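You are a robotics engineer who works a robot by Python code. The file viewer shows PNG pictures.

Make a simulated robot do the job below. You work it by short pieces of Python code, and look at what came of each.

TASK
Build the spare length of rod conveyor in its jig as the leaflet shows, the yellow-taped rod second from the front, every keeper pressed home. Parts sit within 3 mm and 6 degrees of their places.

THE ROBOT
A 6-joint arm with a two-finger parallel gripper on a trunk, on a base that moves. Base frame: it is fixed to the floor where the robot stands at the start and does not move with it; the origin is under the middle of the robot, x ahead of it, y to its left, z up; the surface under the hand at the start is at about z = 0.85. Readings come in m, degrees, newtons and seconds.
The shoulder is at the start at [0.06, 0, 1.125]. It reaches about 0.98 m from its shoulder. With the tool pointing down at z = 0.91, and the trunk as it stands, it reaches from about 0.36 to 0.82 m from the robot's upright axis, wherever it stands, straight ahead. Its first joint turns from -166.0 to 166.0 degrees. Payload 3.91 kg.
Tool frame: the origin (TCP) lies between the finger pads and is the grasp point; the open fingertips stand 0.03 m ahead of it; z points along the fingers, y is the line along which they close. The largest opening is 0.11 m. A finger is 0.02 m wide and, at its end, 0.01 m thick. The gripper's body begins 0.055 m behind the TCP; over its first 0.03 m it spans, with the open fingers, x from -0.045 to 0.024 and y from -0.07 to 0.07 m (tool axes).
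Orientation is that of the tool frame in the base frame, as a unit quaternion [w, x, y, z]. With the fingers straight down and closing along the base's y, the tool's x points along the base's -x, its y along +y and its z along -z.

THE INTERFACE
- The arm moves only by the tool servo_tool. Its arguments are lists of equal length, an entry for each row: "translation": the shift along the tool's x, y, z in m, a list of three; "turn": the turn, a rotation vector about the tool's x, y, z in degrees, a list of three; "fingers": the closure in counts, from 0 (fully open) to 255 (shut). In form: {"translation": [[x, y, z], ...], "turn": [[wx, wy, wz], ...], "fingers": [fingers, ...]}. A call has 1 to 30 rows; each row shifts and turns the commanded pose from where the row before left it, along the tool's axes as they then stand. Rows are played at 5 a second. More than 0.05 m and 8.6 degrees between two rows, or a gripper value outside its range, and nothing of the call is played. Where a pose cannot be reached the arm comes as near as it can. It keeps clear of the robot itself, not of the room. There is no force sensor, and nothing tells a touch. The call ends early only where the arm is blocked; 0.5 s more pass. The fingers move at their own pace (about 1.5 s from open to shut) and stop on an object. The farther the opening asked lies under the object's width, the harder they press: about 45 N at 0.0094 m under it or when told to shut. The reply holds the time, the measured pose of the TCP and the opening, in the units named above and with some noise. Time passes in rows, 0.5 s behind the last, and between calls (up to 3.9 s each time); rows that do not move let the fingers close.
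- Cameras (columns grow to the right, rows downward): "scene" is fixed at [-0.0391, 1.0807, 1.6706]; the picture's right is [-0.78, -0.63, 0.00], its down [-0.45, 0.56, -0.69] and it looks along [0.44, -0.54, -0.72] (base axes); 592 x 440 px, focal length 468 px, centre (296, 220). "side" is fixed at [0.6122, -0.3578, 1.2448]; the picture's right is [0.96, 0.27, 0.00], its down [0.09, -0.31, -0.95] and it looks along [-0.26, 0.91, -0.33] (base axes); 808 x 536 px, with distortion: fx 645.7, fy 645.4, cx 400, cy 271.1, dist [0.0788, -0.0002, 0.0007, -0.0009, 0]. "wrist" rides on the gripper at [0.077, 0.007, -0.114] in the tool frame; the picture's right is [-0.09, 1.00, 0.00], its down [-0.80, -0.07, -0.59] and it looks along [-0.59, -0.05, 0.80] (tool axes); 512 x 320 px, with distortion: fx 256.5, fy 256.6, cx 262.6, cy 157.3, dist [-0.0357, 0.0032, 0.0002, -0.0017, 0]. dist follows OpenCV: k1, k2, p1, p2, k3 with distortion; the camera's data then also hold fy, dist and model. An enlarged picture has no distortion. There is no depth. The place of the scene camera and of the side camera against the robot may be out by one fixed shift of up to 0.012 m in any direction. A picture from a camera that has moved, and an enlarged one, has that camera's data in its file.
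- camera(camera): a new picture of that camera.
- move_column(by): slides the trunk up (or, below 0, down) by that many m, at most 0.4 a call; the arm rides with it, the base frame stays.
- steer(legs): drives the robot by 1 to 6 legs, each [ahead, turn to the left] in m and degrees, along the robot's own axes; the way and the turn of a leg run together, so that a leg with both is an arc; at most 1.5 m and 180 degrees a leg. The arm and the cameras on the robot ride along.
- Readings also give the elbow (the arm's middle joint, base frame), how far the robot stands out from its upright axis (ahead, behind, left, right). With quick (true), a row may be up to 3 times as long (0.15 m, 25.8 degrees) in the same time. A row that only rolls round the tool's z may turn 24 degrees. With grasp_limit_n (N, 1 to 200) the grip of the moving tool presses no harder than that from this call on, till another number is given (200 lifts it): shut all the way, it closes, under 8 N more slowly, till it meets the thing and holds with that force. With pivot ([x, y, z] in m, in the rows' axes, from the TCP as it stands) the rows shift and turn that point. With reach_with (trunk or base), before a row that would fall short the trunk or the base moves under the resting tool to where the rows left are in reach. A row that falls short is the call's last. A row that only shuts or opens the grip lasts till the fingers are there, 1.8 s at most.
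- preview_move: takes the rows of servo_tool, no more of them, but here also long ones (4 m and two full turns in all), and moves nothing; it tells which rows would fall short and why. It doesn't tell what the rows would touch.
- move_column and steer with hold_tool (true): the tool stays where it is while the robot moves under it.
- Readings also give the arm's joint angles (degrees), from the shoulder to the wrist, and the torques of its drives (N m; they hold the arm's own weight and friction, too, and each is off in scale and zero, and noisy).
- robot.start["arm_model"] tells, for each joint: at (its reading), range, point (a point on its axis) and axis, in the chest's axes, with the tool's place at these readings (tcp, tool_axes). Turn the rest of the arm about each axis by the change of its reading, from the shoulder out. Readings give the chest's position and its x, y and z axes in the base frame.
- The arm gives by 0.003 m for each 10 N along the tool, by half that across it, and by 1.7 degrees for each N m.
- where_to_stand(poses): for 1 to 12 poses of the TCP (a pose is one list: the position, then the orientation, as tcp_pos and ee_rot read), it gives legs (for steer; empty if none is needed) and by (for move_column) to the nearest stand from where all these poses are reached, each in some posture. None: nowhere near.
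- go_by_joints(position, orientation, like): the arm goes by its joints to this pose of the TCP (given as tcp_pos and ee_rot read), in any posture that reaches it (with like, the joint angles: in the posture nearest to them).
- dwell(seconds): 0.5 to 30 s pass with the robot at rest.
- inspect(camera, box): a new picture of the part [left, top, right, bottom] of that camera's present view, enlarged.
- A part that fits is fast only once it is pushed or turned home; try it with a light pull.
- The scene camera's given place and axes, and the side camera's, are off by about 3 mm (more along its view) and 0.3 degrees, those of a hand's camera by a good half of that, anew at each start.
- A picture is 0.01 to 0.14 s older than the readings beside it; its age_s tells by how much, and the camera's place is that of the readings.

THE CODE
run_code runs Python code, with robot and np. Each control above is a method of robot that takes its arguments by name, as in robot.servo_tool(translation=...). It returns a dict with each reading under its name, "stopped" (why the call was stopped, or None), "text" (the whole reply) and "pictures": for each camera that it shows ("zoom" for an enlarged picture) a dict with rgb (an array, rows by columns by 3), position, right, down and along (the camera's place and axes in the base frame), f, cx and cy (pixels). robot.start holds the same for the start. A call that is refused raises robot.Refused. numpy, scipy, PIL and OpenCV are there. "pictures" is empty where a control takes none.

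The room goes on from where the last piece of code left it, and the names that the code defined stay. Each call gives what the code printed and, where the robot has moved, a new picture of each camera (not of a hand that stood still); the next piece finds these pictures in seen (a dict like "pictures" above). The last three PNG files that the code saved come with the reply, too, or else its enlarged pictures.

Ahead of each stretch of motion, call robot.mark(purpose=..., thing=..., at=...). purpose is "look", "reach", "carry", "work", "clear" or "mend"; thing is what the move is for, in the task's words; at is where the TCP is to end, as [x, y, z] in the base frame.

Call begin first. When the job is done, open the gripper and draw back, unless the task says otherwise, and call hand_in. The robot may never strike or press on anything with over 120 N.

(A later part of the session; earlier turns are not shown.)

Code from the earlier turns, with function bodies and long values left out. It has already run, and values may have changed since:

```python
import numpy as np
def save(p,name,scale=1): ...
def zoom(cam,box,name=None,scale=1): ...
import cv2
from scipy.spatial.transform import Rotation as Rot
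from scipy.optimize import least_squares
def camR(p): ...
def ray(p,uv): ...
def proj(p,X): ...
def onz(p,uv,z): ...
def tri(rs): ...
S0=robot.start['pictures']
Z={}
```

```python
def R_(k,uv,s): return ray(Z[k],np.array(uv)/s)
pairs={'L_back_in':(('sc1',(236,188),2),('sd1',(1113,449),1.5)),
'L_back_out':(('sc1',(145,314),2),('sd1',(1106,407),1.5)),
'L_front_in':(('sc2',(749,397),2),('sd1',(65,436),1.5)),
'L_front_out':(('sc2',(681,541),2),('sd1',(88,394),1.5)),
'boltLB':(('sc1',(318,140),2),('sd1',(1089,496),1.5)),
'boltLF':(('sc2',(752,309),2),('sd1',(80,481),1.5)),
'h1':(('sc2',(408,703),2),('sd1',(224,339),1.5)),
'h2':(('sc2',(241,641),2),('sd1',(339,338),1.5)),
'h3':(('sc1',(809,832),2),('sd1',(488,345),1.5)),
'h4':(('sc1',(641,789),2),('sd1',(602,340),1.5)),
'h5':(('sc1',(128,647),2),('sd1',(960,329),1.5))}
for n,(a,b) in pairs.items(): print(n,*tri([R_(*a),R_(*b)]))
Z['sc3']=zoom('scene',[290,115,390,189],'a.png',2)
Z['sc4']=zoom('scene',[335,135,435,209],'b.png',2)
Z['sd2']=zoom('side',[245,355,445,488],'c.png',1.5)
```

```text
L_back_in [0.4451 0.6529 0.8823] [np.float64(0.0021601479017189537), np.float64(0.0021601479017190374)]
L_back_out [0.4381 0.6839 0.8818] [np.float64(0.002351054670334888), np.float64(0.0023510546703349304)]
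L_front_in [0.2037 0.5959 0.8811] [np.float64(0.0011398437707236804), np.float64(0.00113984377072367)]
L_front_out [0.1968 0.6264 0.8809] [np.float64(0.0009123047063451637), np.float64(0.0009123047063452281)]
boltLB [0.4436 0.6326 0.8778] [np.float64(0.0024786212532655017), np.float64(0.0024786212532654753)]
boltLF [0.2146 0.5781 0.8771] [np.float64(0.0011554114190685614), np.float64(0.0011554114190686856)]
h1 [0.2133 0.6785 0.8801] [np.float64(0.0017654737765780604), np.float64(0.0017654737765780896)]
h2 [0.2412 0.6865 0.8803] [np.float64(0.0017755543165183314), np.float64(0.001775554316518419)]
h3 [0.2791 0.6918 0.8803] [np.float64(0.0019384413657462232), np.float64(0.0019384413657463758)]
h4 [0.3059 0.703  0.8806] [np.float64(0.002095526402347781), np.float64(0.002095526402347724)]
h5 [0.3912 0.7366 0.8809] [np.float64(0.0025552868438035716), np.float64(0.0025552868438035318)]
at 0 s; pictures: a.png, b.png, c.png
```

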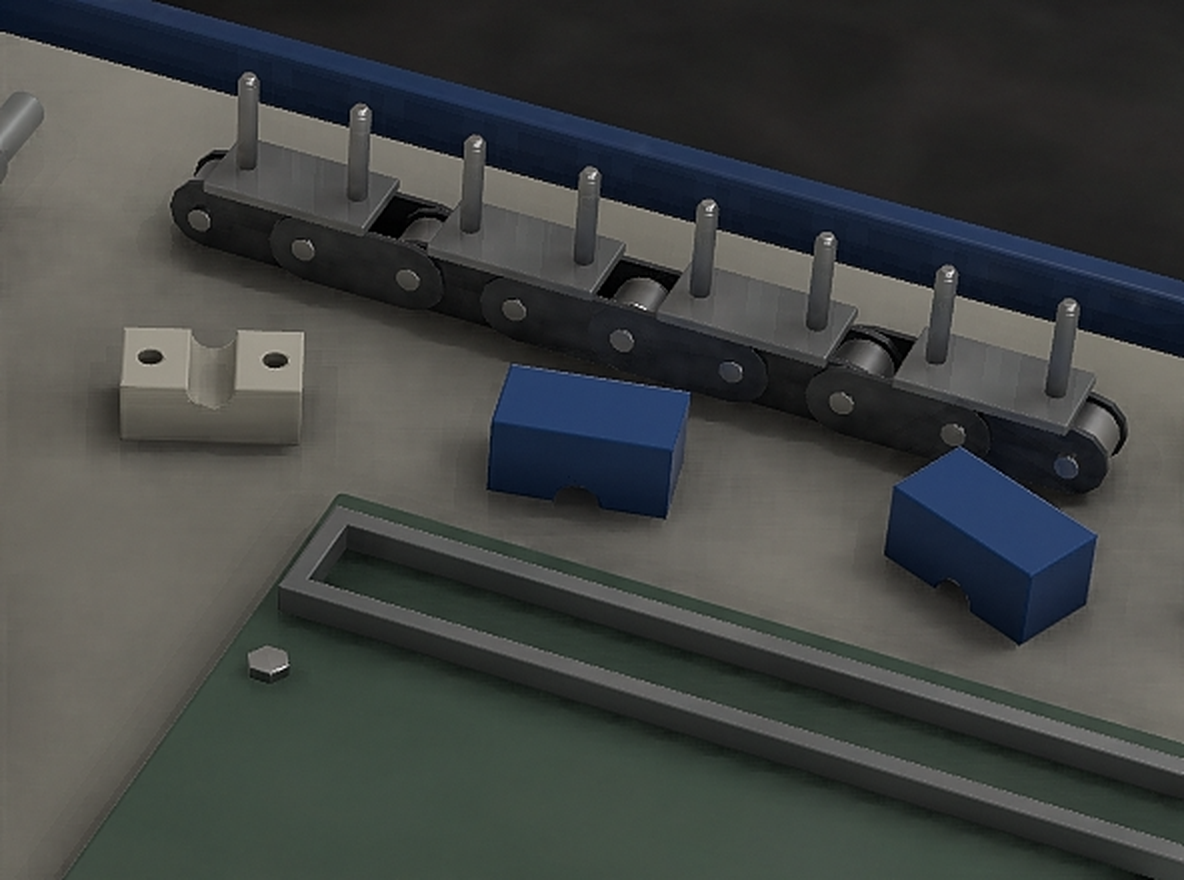

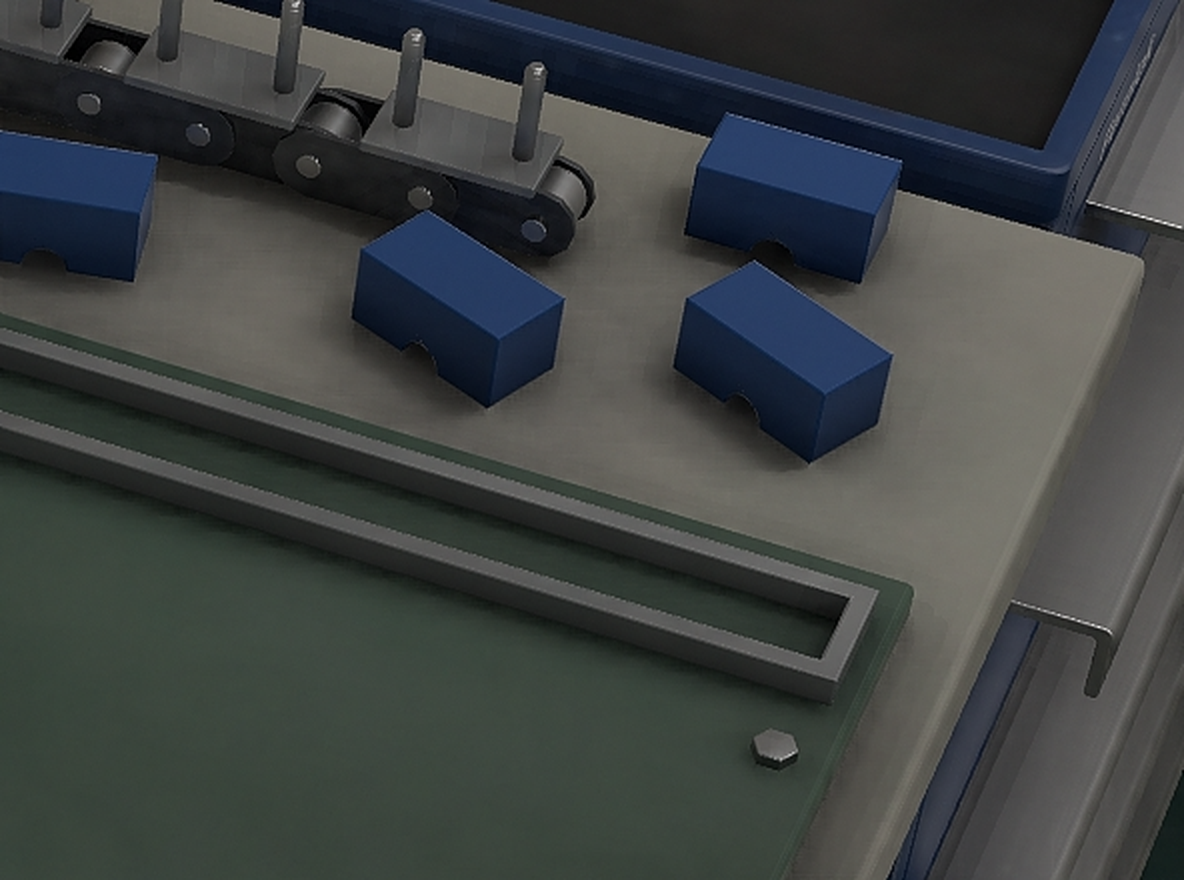

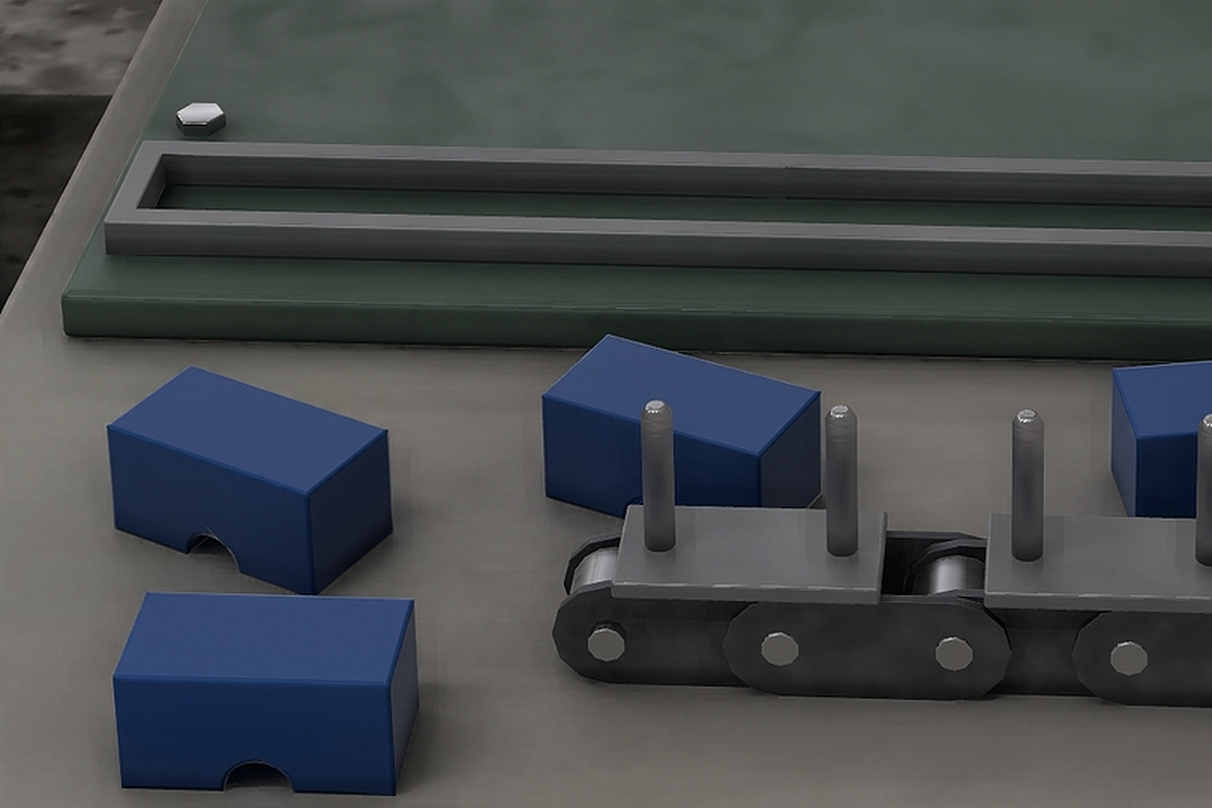

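```python
Z['sd3']=zoom('side',[410,355,610,488],'a.png',1.5)
Z['w0']=zoom('wrist',[260,0,460,125],'b.png',2)
Z['w1']=zoom('wrist',[312,70,512,195],'c.png',2)
print({k:v for k,v in Z['w0'].items() if k!='rgb'},Z['w0']['rgb'].shape)
```

```text
{'position': array([0.3285, 0.0704, 1.2794]), 'right': array([0.0871, 0.9962, 0.0008]), 'down': array([ 0.801 , -0.0705,  0.5944]), 'along': array([ 0.5922, -0.0511, -0.8042]), 'f': 626.5, 'cx': 8.2, 'cy': 398.8, 'age_s': 0.037} (320, 512, 3)
at 0 s; pictures: a.png, b.png, c.png
```

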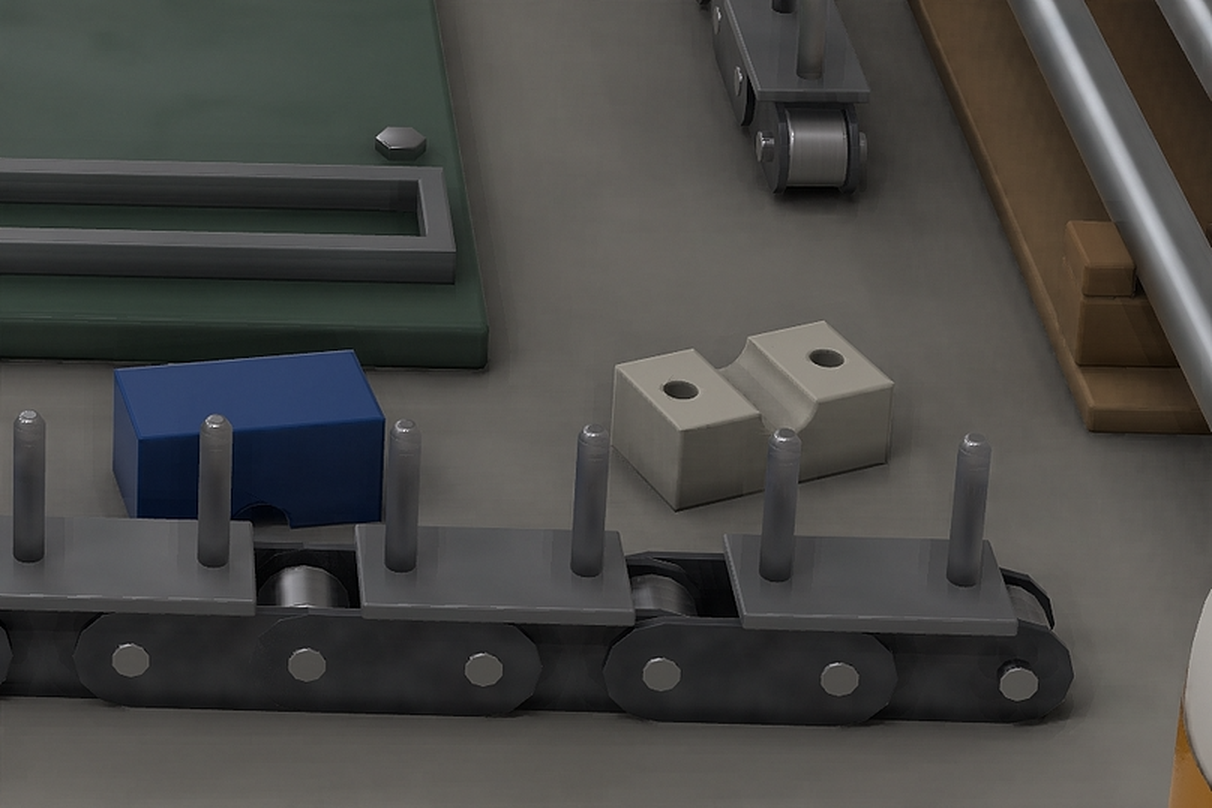

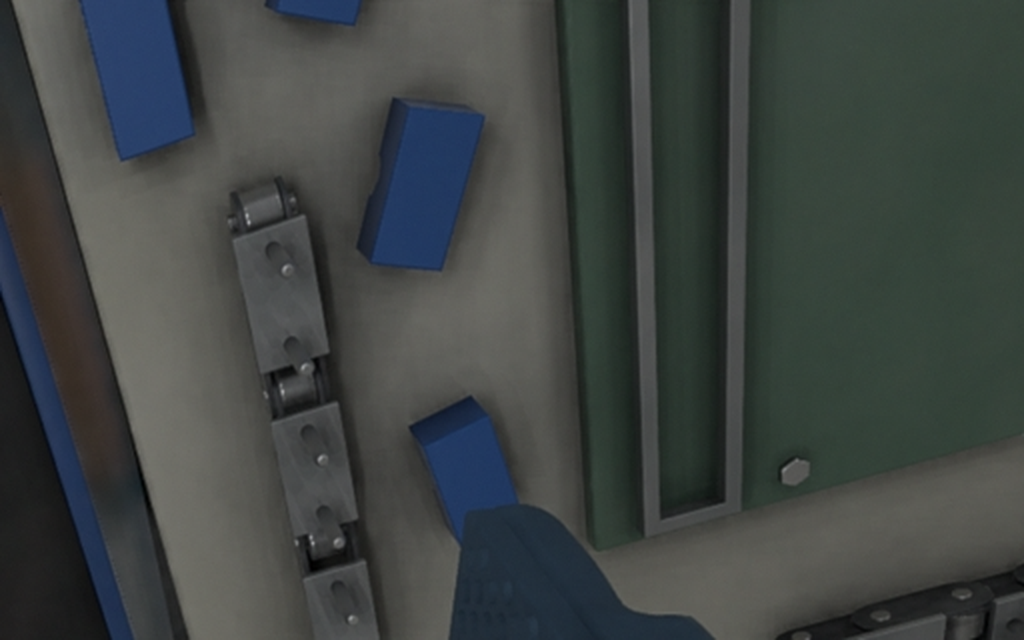

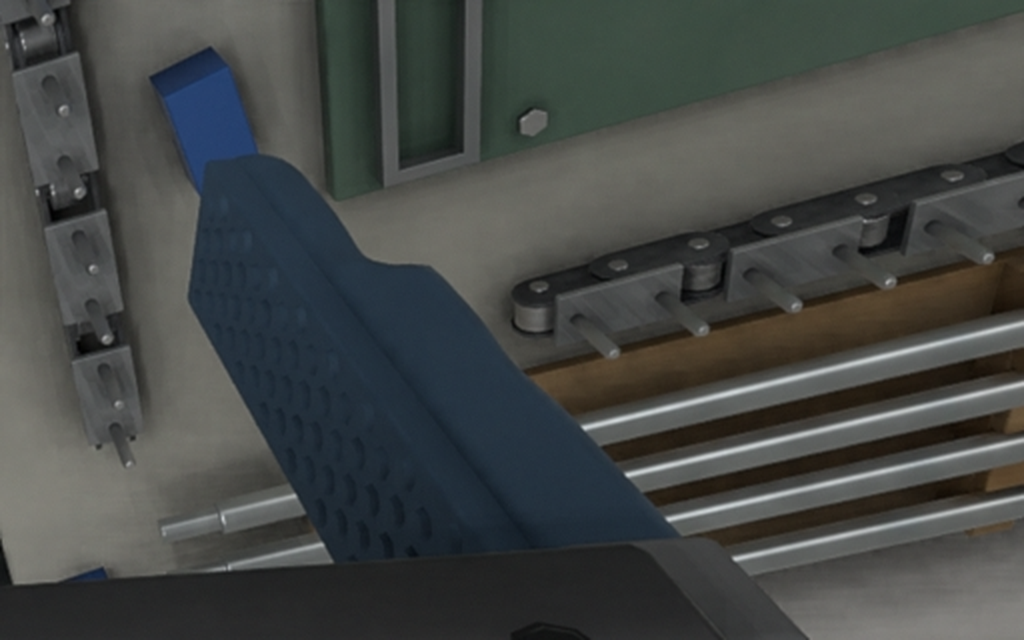

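```python
SC={'sc':2,'sd':1.5,'w0':2,'w1':2}
obs=[]  # (point, picture key, uv)
def add(n,k,uv,s=None):
    if s is None: s=SC[k[:2]]
    obs.append((n,k,np.array(uv,float)/s))
for n,(a,b) in pairs.items(): add(n,a[0],a[1]); add(n,b[0],b[1])
for i,uv in enumerate([(249,76),(361,108),(477,140),(590,171),(708,204),(827,237),(948,269),(1069,303)]): add(f'A{7-i}','sc3',uv)
for i,uv in enumerate([(974,438),(785,433),(594,429),(405,424),(216,419),(28,415)]): add(f'A{7-i}','sd3',uv)
for i,uv in enumerate([(655,405),(840,410),(1026,413)]): add(f'A{i}','sd2',uv)
for i,uv in enumerate([(288,270),(306,369),(322,459),(338,542),(352,620)]): add(f'A{i}','w0',uv)
for i,uv in enumerate([(47,19),(63,110),(79,193),(93,269),(106,340),(119,404),(129,463)]): add(f'A{i+1}','w1',uv)
add('R_back_out','sc3',(340,506));add('R_back_in','sc3',(278,584));add('R_front_out','sc4',(879,592));add('R_front_in','sc4',(836,682))
add('boltRB','sc3',(268,659));add('boltRF','sc4',(775,744))
add('R_front_in','sd2',(142,141));add('R_front_out','sd2',(104,223));add('boltRF','sd2',(201,112))
add('R_back_in','sd3',(443,167));add('R_back_out','sd3',(455,251));add('boltRB','sd3',(401,137))
add('R_back_out','w0',(646,536));add('R_back_in','w0',(742,511));add('boltRB','w0',(795,472))
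add('h6','sc3',(150,356));add('h6','sd3',(826,357));add('h7','sc3',(275,359));add('h7','sd3',(680,389))
for i,(a,b) in enumerate(zip([(727,114),(902,160),(874,214),(699,168)],[(389,685),(114,678),(147,592),(414,600)])): add(f'K1_{i}','sc4',a); add(f'K1_{i}','sd2',b)
add('K1_0','w0',(121,160)); add('K1_3','w0',(194,135))
def kind(k): return 'scene' if k.startswith('sc') else 'side' if k.startswith('sd') else 'wrist'
def corr(p,c,kd):
    q=dict(p); R=camR(p)
    if kd=='wrist':
        R2=R@Rot.from_rotvec(c[3:]).as_matrix(); q['position']=np.array(p['position'])+R@c[:3]
    else:
        R2=R@Rot.from_rotvec(c[3:]).as_matrix(); q['position']=np.array(p['position'])+c[:3]
    q['right'],q['down'],q['along']=R2.T
    return q
def BA():
    names=sorted({o[0] for o in obs})
    X0=np.array([tri([ray(Z[k],uv) for n2,k,uv in obs if n2==n])[0] for n in names])
    def f(x):
        C={'scene':x[0:6],'side':x[6:12],'wrist':x[12:18]}; sh=x[18:21]; X=x[21:].reshape(-1,3)
        P={k:corr(Z[k],C[kind(k)],kind(k)) for k in {o[1] for o in obs}}
        r=[(proj(P[k],X[names.index(n)])[0]-uv)/0.6 for n,k,uv in obs]
        pr=[(x[0:3]-sh)/0.003,x[3:6]/np.radians(0.25),(x[6:9]-sh)/0.003,x[9:12]/np.radians(0.25),x[12:15]/0.0015,x[15:18]/np.radians(0.15),sh/0.006]
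        return np.concatenate(r+pr)
    s=least_squares(f,np.concatenate([np.zeros(21),X0.ravel()]),x_scale=0.001)
    return s,names
s,names=BA(); x=s.x
print('rms',np.sqrt(np.mean(s.fun[:2*len(obs)]**2))*0.6)
for i in range(3): print(x[6*i:6*i+3]*1000,np.degrees(x[6*i+3:6*i+6]))
print(x[18:21])
PT=dict(zip(names,x[21:].reshape(-1,3)))
for n in names: print(n,PT[n])
```

```text
rms 0.3253831788629829
[-0.7735 -7.436  -5.0377] [-0.2446 -0.052   0.0253]
[ 1.5314 -7.9537 -2.7326] [0.118  0.0104 0.1602]
[ 0.4242  0.0813 -0.2079] [-0.0503 -0.0532  0.0242]
[ 0.0003 -0.0068 -0.0035]
A0 [0.4255 0.1391 0.9074]
A1 [0.4538 0.1455 0.9074]
A2 [0.4822 0.1521 0.9074]
A3 [0.5107 0.1587 0.9073]
A4 [0.5392 0.1652 0.9073]
A5 [0.5674 0.1716 0.9072]
A6 [0.596  0.1784 0.9072]
A7 [0.6241 0.1847 0.9072]
K1_0 [0.398  0.0949 0.8811]
K1_1 [0.3576 0.085  0.8815]
K1_2 [0.3525 0.1064 0.8815]
K1_3 [0.3931 0.1161 0.881 ]
L_back_in [0.4435 0.6509 0.8783]
L_back_out [0.4364 0.6818 0.878 ]
L_front_in [0.2012 0.5949 0.8783]
L_front_out [0.1944 0.6252 0.8783]
R_back_in [0.5252 0.3015 0.8783]
R_back_out [0.5319 0.2708 0.8782]
R_front_in [0.2823 0.2453 0.8784]
R_front_out [0.2896 0.2149 0.8781]
boltLB [0.4419 0.6306 0.8737]
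boltLF [0.2121 0.5772 0.8741]
boltRB [0.5145 0.3188 0.8741]
boltRF [0.2845 0.2658 0.8745]
h1 [0.2111 0.677  0.8776]
h2 [0.2391 0.685  0.8777]
h3 [0.2771 0.6901 0.8775]
h4 [0.3039 0.7013 0.8776]
h5 [0.3896 0.7343 0.8775]
h6 [0.5995 0.2533 0.8773]
h7 [0.5761 0.236  0.8774]
at 0 s; pictures: none, as the robot has not moved
```

```python
CAL={'scene':x[0:6].copy(),'side':x[6:12].copy(),'wrist':x[12:18].copy()}
def zc(cam,box,name=None,scale=None):
    z=zoom(cam,box,name,scale or {'scene':2,'side':1.5,'wrist':2}[cam]); z['kind']=cam; return z
for k in Z: Z[k]['kind']=kind(k)
def C(p): return corr(p,CAL[p['kind']],p['kind'])
cs=np.array([PT[n] for n in PT if n[:2] in('L_','R_')]); J0=cs.mean(0)
d=(PT['L_back_in']+PT['L_back_out']+PT['R_back_in']+PT['R_back_out']-PT['L_front_in']-PT['L_front_out']-PT['R_front_in']-PT['R_front_out'])
d2=(PT['L_back_in']+PT['L_back_out']-PT['R_back_in']-PT['R_back_out']+PT['L_front_in']+PT['L_front_out']-PT['R_front_in']-PT['R_front_out'])
print(J0,np.degrees(np.arctan2(d[1],d[0])),np.degrees(np.arctan2(-d2[0],d2[1])),np.linalg.norm(d)/4,np.linalg.norm(d2)/4)
JA=np.arctan2(-d2[0],d2[1])
def Rz(a): return np.array([[np.cos(a),-np.sin(a),0],[np.sin(a),np.cos(a),0],[0,0,1.]])
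def toJ(X): return (np.array(X)-[J0[0],J0[1],0])@Rz(JA)
def frJ(U): return np.array(U)@Rz(JA).T+[J0[0],J0[1],0]
for n in PT: print(n,toJ(PT[n]))
Z['sd4']=zc('side',[470,255,640,368],'a.png')
Z['sc5']=zc('scene',[175,175,275,249],'b.png')
Z['sc6']=zc('scene',[225,105,325,179],'c.png')
```

```text
[0.3631 0.4481 0.8782] 13.052199564597228 13.08909791905807 0.24880128669908813 0.3902098103720309
A0 [-0.0092 -0.3151  0.9074]
A1 [ 0.0199 -0.3153  0.9074]
A2 [ 0.049  -0.3153  0.9074]
A3 [ 0.0782 -0.3153  0.9073]
A4 [ 0.1075 -0.3155  0.9073]
A5 [ 0.1364 -0.3156  0.9072]
A6 [ 0.1657 -0.3155  0.9072]
A7 [ 0.1946 -0.3157  0.9072]
K1_0 [-0.046  -0.352   0.8811]
K1_1 [-0.0876 -0.3525  0.8815]
K1_2 [-0.0877 -0.3305  0.8815]
K1_3 [-0.046  -0.3303  0.881 ]
L_back_in [0.1242 0.1792 0.8783]
L_back_out [0.1244 0.2109 0.878 ]
L_front_in [-0.1244  0.1796  0.8783]
L_front_out [-0.1242  0.2107  0.8783]
R_back_in [ 0.1247 -0.1796  0.8783]
R_back_out [ 0.1243 -0.2109  0.8782]
R_front_in [-0.1246 -0.1793  0.8784]
R_front_out [-0.1244 -0.2106  0.8781]
boltLB [0.1181 0.1599 0.8737]
boltLF [-0.1178  0.1599  0.8741]
boltRB [ 0.1182 -0.1602  0.8741]
boltRF [-0.1178 -0.1599  0.8745]
h1 [-0.0962  0.2574  0.8776]
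h2 [-0.0672  0.2588  0.8777]
h3 [-0.029   0.2552  0.8775]
h4 [-0.0003  0.2599  0.8776]
h5 [0.0906 0.2728 0.8775]
h6 [ 0.1861 -0.2433  0.8773]
h7 [ 0.1595 -0.2548  0.8774]
at 0 s; pictures: a.png, b.png, c.png
```

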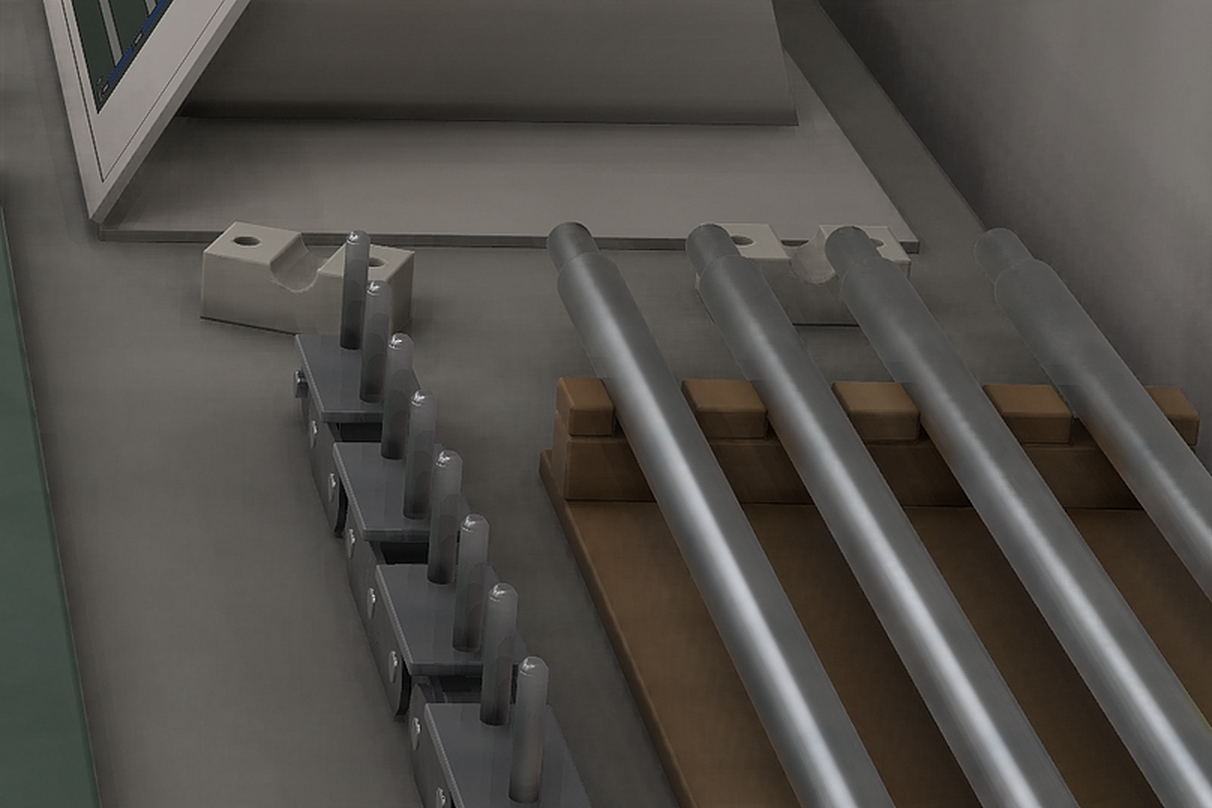

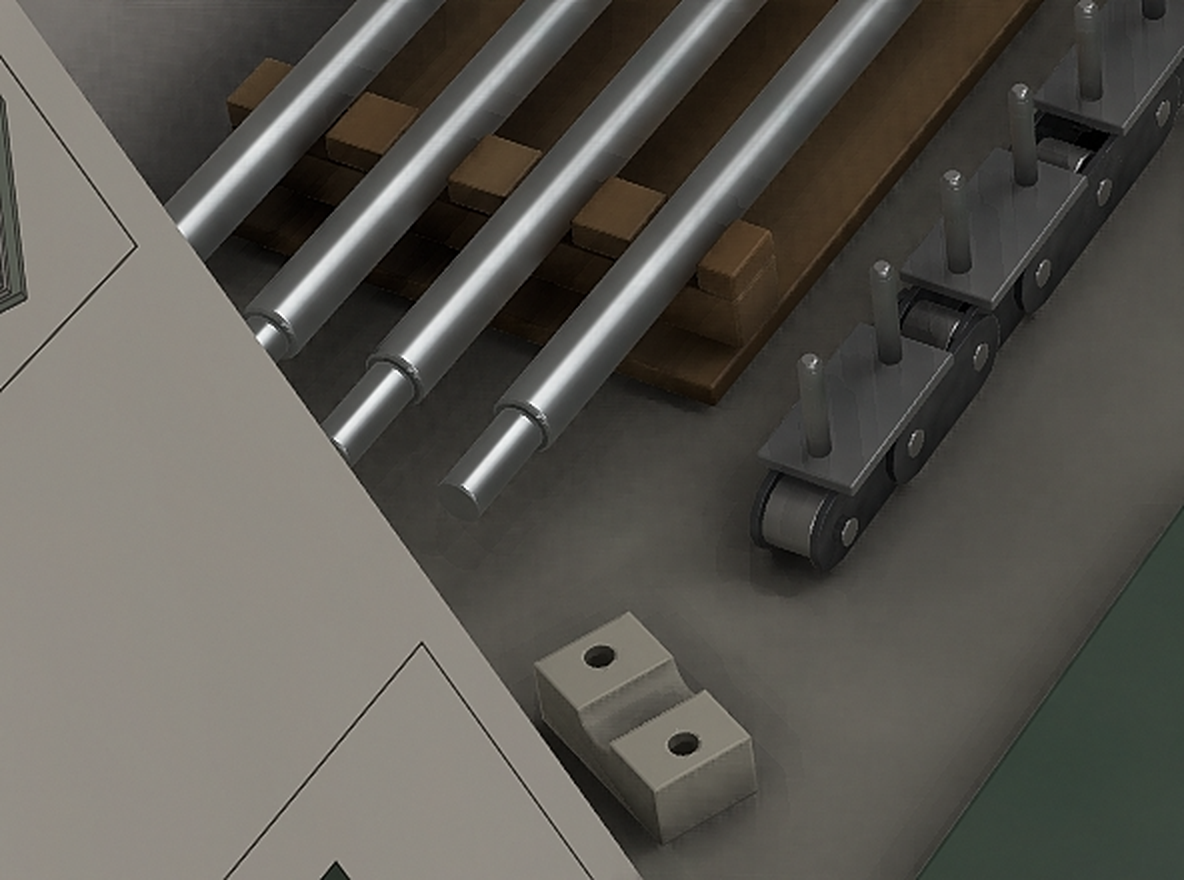

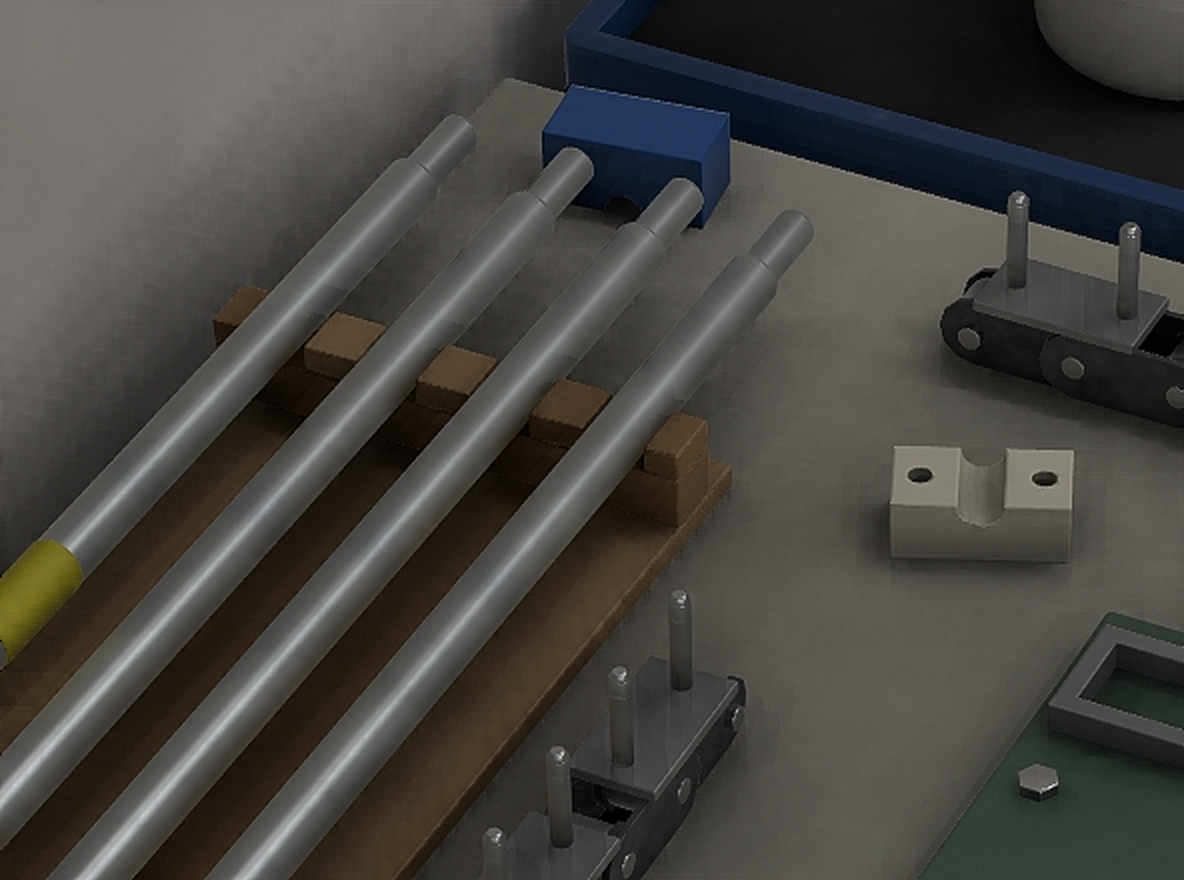

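```python
def rj(k,uv,s=None):
    p=Z[k]; s=s or (1.5 if p['kind']=='side' else 2); return ray(C(p),np.array(uv)/s)
def zj(k,uv,z,s=None):
    o,d=rj(k,uv,s); return toJ(o+d*(z-o[2])/d[2])
def tj(*a):
    X,e=tri([rj(*q) for q in a]); return toJ(X),np.round(np.array(e)*1000,2)
print('chainB left pins',tj(('sc5',(810,358)),('sd4',(357,236))),tj(('sc5',(882,266)),('sd4',(377,286))),tj(('sc5',(952,175)),('sd4',(401,339))),tj(('sc5',(1020,90)),('sd4',(422,395))))
print('chainB right',tj(('sc6',(681,595)),('sd4',(534,662))),tj(('sc6',(681,595)),('w1',(613,352))),tj(('sc6',(620,671)),('sd4',(503,590))))
print('saddle near leaflet',tj(('sc5',(683,744)),('sd4',(248,241))),zj('sc5',(599,656),0.8775))
print('hidden saddle',zj('sd4',(740,241),0.8775),zj('sd4',(868,243),0.8775),zj('sd4',(886,226),0.8775),zj('sd4',(911,259),0.8775),zj('sd4',(767,223),0.8775),zj('sd4',(788,257),0.8775))
print('rod1 left end',tj(('sc5',(458,501)),('sd4',(569,244))))
print('rod1 right end',tj(('sc6',(791,230)),('w1',(163,529))))
print('table z: keeper bottom',tj(('sc4',(861,283)),('sd2',(119,700))), tj(('sc4',(809,463)),('sd2',(115,528))),tj(('sc3',(300,443)),('sd3',(677,510))))
print('saddle bottom',tj(('sc5',(663,843)),('sd4',(202,290))),tj(('sc5',(755,792)),('sd4',(202,317))))
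print('jig plate', tj(('sc4',(912,588)),('sd2',(63,292))))
for uv in [(100,238),(918,251),(800,72)]: print('stand base',zj('sd4',uv,0.86))
print('table back edge',zj('sd4',(980,222),0.859),zj('sd4',(825,10),0.859),zj('sc6',(510,78),0.859))
print('table front corner',zj('sc4',(1142,260),0.859))
Z['sdF']=dict(S0['side'],kind='side');Z['scF']=dict(S0['scene'],kind='scene');Z['wF']=dict(S0['wrist'],kind='wrist')
print('leaflet top right',tj(('scF',(155,145),1),('sdF',(589,126),1)))
print('leaflet bottom right',tj(('scF',(235.5,258.5),1),('sdF',(483,286),1)))
print('leaflet bottom left',tj(('scF',(104,438),1),('sdF',(469,223),1)))
print('bottle tops',tj(('scF',(328,45),1),('sdF',(688,372),1)))
print('robot origin',toJ([0,0,0]))
zoom('side',[440,80,660,300],'a.png',1.5)
zoom('scene',[350,0,592,300],'b.png',2)
zoom('side',[0,200,404,468],'c.png',1.5)
```

```text
chainB left pins (array([0.1959, 0.0572, 0.9068]), array([0.27, 0.27])) (array([0.1963, 0.0284, 0.9068]), array([0.29, 0.29])) (array([ 0.1969, -0.0009,  0.9069]), array([0.15, 0.15])) (array([ 0.1969, -0.0295,  0.9068]), array([0.17, 0.17]))
chainB right (array([ 0.1985, -0.1464,  0.907 ]), array([0.13, 0.13])) (array([ 0.1982, -0.1463,  0.9068]), array([0.25, 0.25])) (array([ 0.1982, -0.1174,  0.9069]), array([0.15, 0.15]))
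saddle near leaflet (array([0.1827, 0.133 , 0.8771]), array([0.08, 0.08])) [0.2087 0.1209 0.8775]
hidden saddle [0.293  0.1361 0.8775] [0.3214 0.1359 0.8775] [0.3281 0.1471 0.8775] [0.3286 0.126  0.8775] [0.3016 0.1481 0.8775] [0.3016 0.1262 0.8775]
rod1 left end (array([0.2491, 0.1054, 0.8877]), array([0.16, 0.16]))
rod1 right end (array([ 0.2497, -0.305 ,  0.8872]), array([0.21, 0.21]))
table z: keeper bottom (array([-0.0906, -0.331 ,  0.862 ]), array([2.72, 2.72])) (array([-0.1012, -0.274 ,  0.8555]), array([7.03, 7.03])) (array([ 0.1569, -0.2577,  0.8539]), array([3.22, 3.22]))
saddle bottom (array([0.1776, 0.1461, 0.8617]), array([3.4, 3.4])) (array([0.1725, 0.1262, 0.8612]), array([0.04, 0.04]))
jig plate (array([-0.1293, -0.2233,  0.8709]), array([0.07, 0.07]))
stand base [0.1539 0.1798 0.86  ]
stand base [0.3444 0.1782 0.86  ]
stand base [0.346  0.3112 0.86  ]
table back edge [0.3647 0.2013 0.859 ] [0.3654 0.3686 0.859 ] [ 0.3634 -0.3708  0.859 ]
table front corner [-0.1434 -0.3703  0.859 ]
leaflet top right (array([0.301 , 0.1744, 1.1268]), array([2.21, 2.21]))
leaflet bottom right (array([0.1523, 0.1745, 0.8657]), array([0.59, 0.59]))
leaflet bottom left (array([0.1521, 0.5925, 0.8654]), array([0.9, 0.9]))
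bottle tops (array([ 0.2207, -0.4803,  1.0524]), array([0.53, 0.53]))
robot origin [-0.4551 -0.3543  0.    ]
at 0 s; pictures: a.png, b.png, c.png
```

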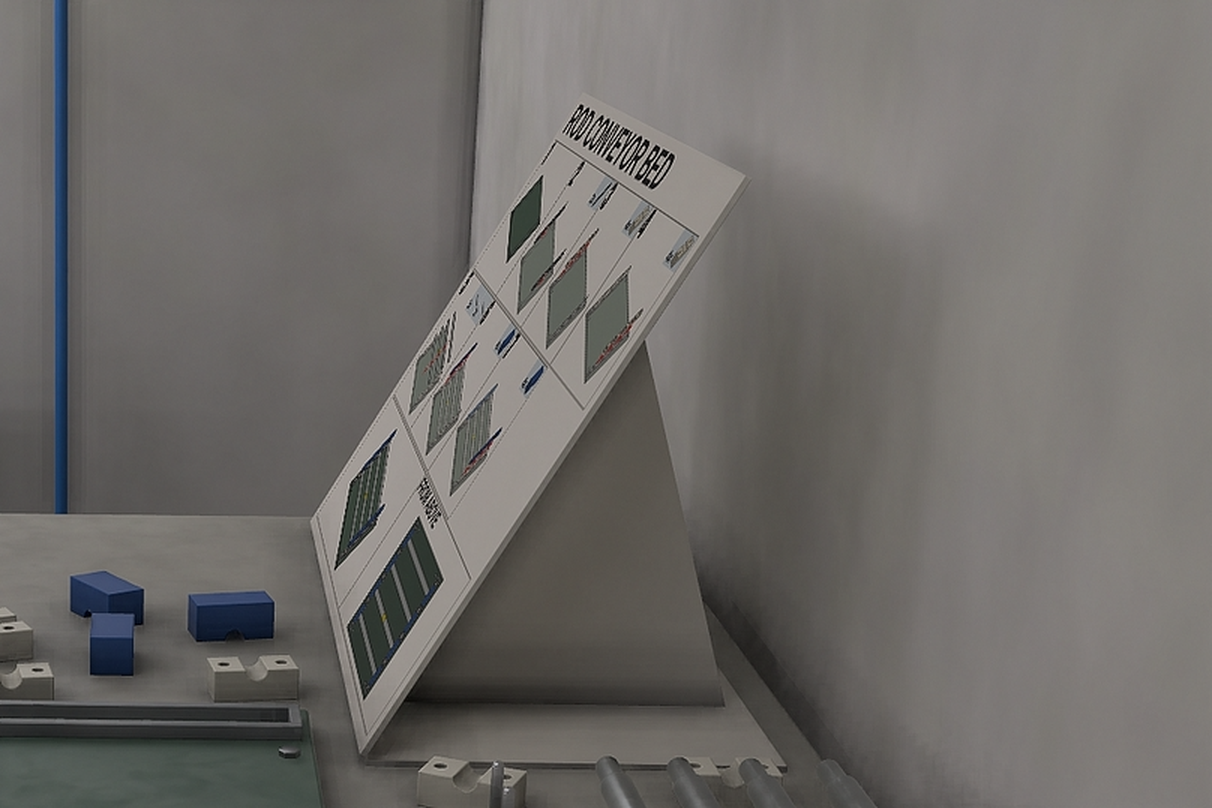

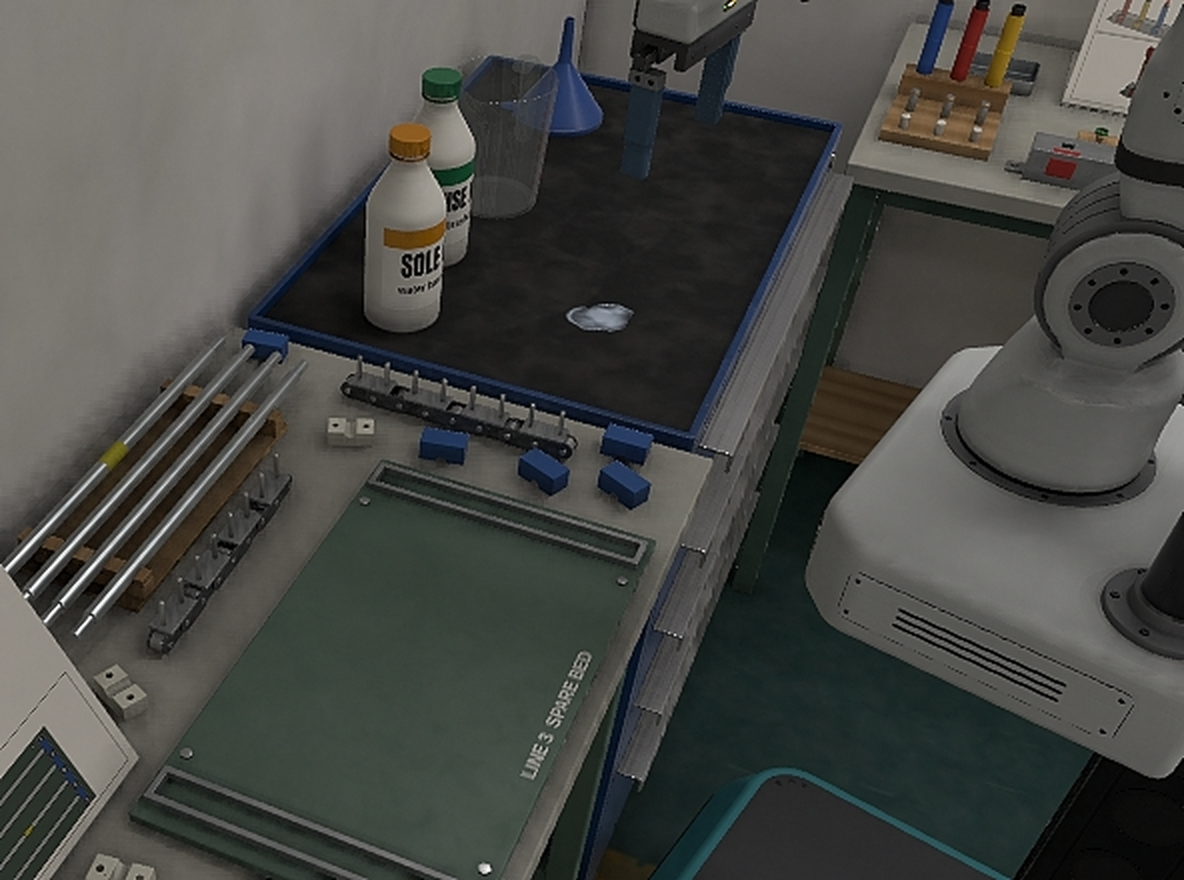

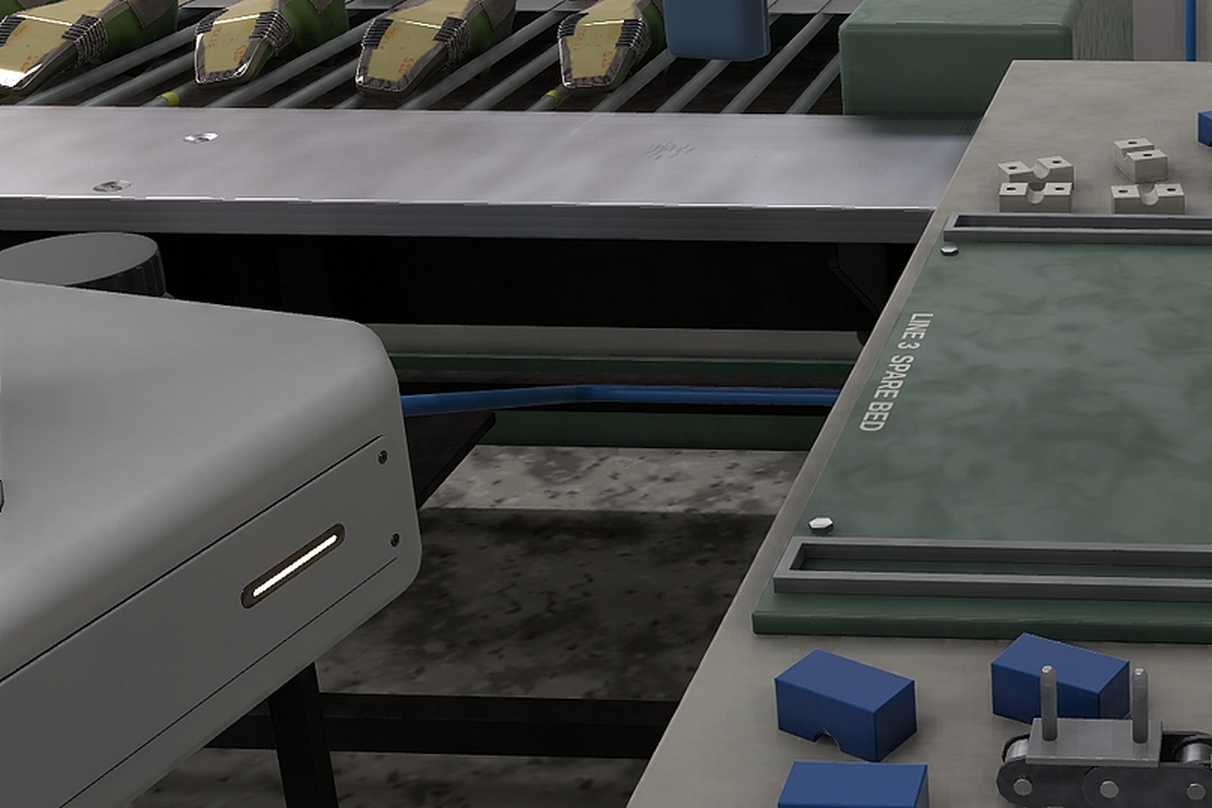

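```python
Z['sd5']=zc('side',[130,0,470,225],'a.png')
Z['sc7']=zc('scene',[370,0,470,74],'b.png')
Z['sc8']=zc('scene',[370,240,592,440],'c.png')
T=np.array(robot.start['tcp_pos'])
for nm,o in dict(tipR=(0,-0.055,-0.03),tipL=(0,0.055,-0.03),tipRa=(0.01,-0.055,-0.03),tipRb=(-0.01,-0.055,-0.03),tipRo=(0.01,-0.065,-0.03),body=(0.045,-0.07,0.055),body2=(-0.024,-0.07,0.055)).items():
    print(nm,proj(C(Z['sd5']),T+o)*1.5,proj(C(Z['sc7']),T+o)*2)
```

```text
tipR [[424.3679 770.228 ]] [[679.9112 498.3948]]
tipL [[656.0531 656.3526]] [[412.0333 699.5652]]
tipRa [[473.7168 773.681 ]] [[636.5397 484.4984]]
tipRb [[375.6037 766.8158]] [[723.613 512.397]]
tipRo [[448.0904 786.8808]] [[659.6441 467.3634]]
body [[591.0753 297.8389]] [[599.246   -2.2085]]
body2 [[215.0105 293.1959]] [[915.1111  85.8409]]
at 0 s; pictures: a.png, b.png, c.png
```

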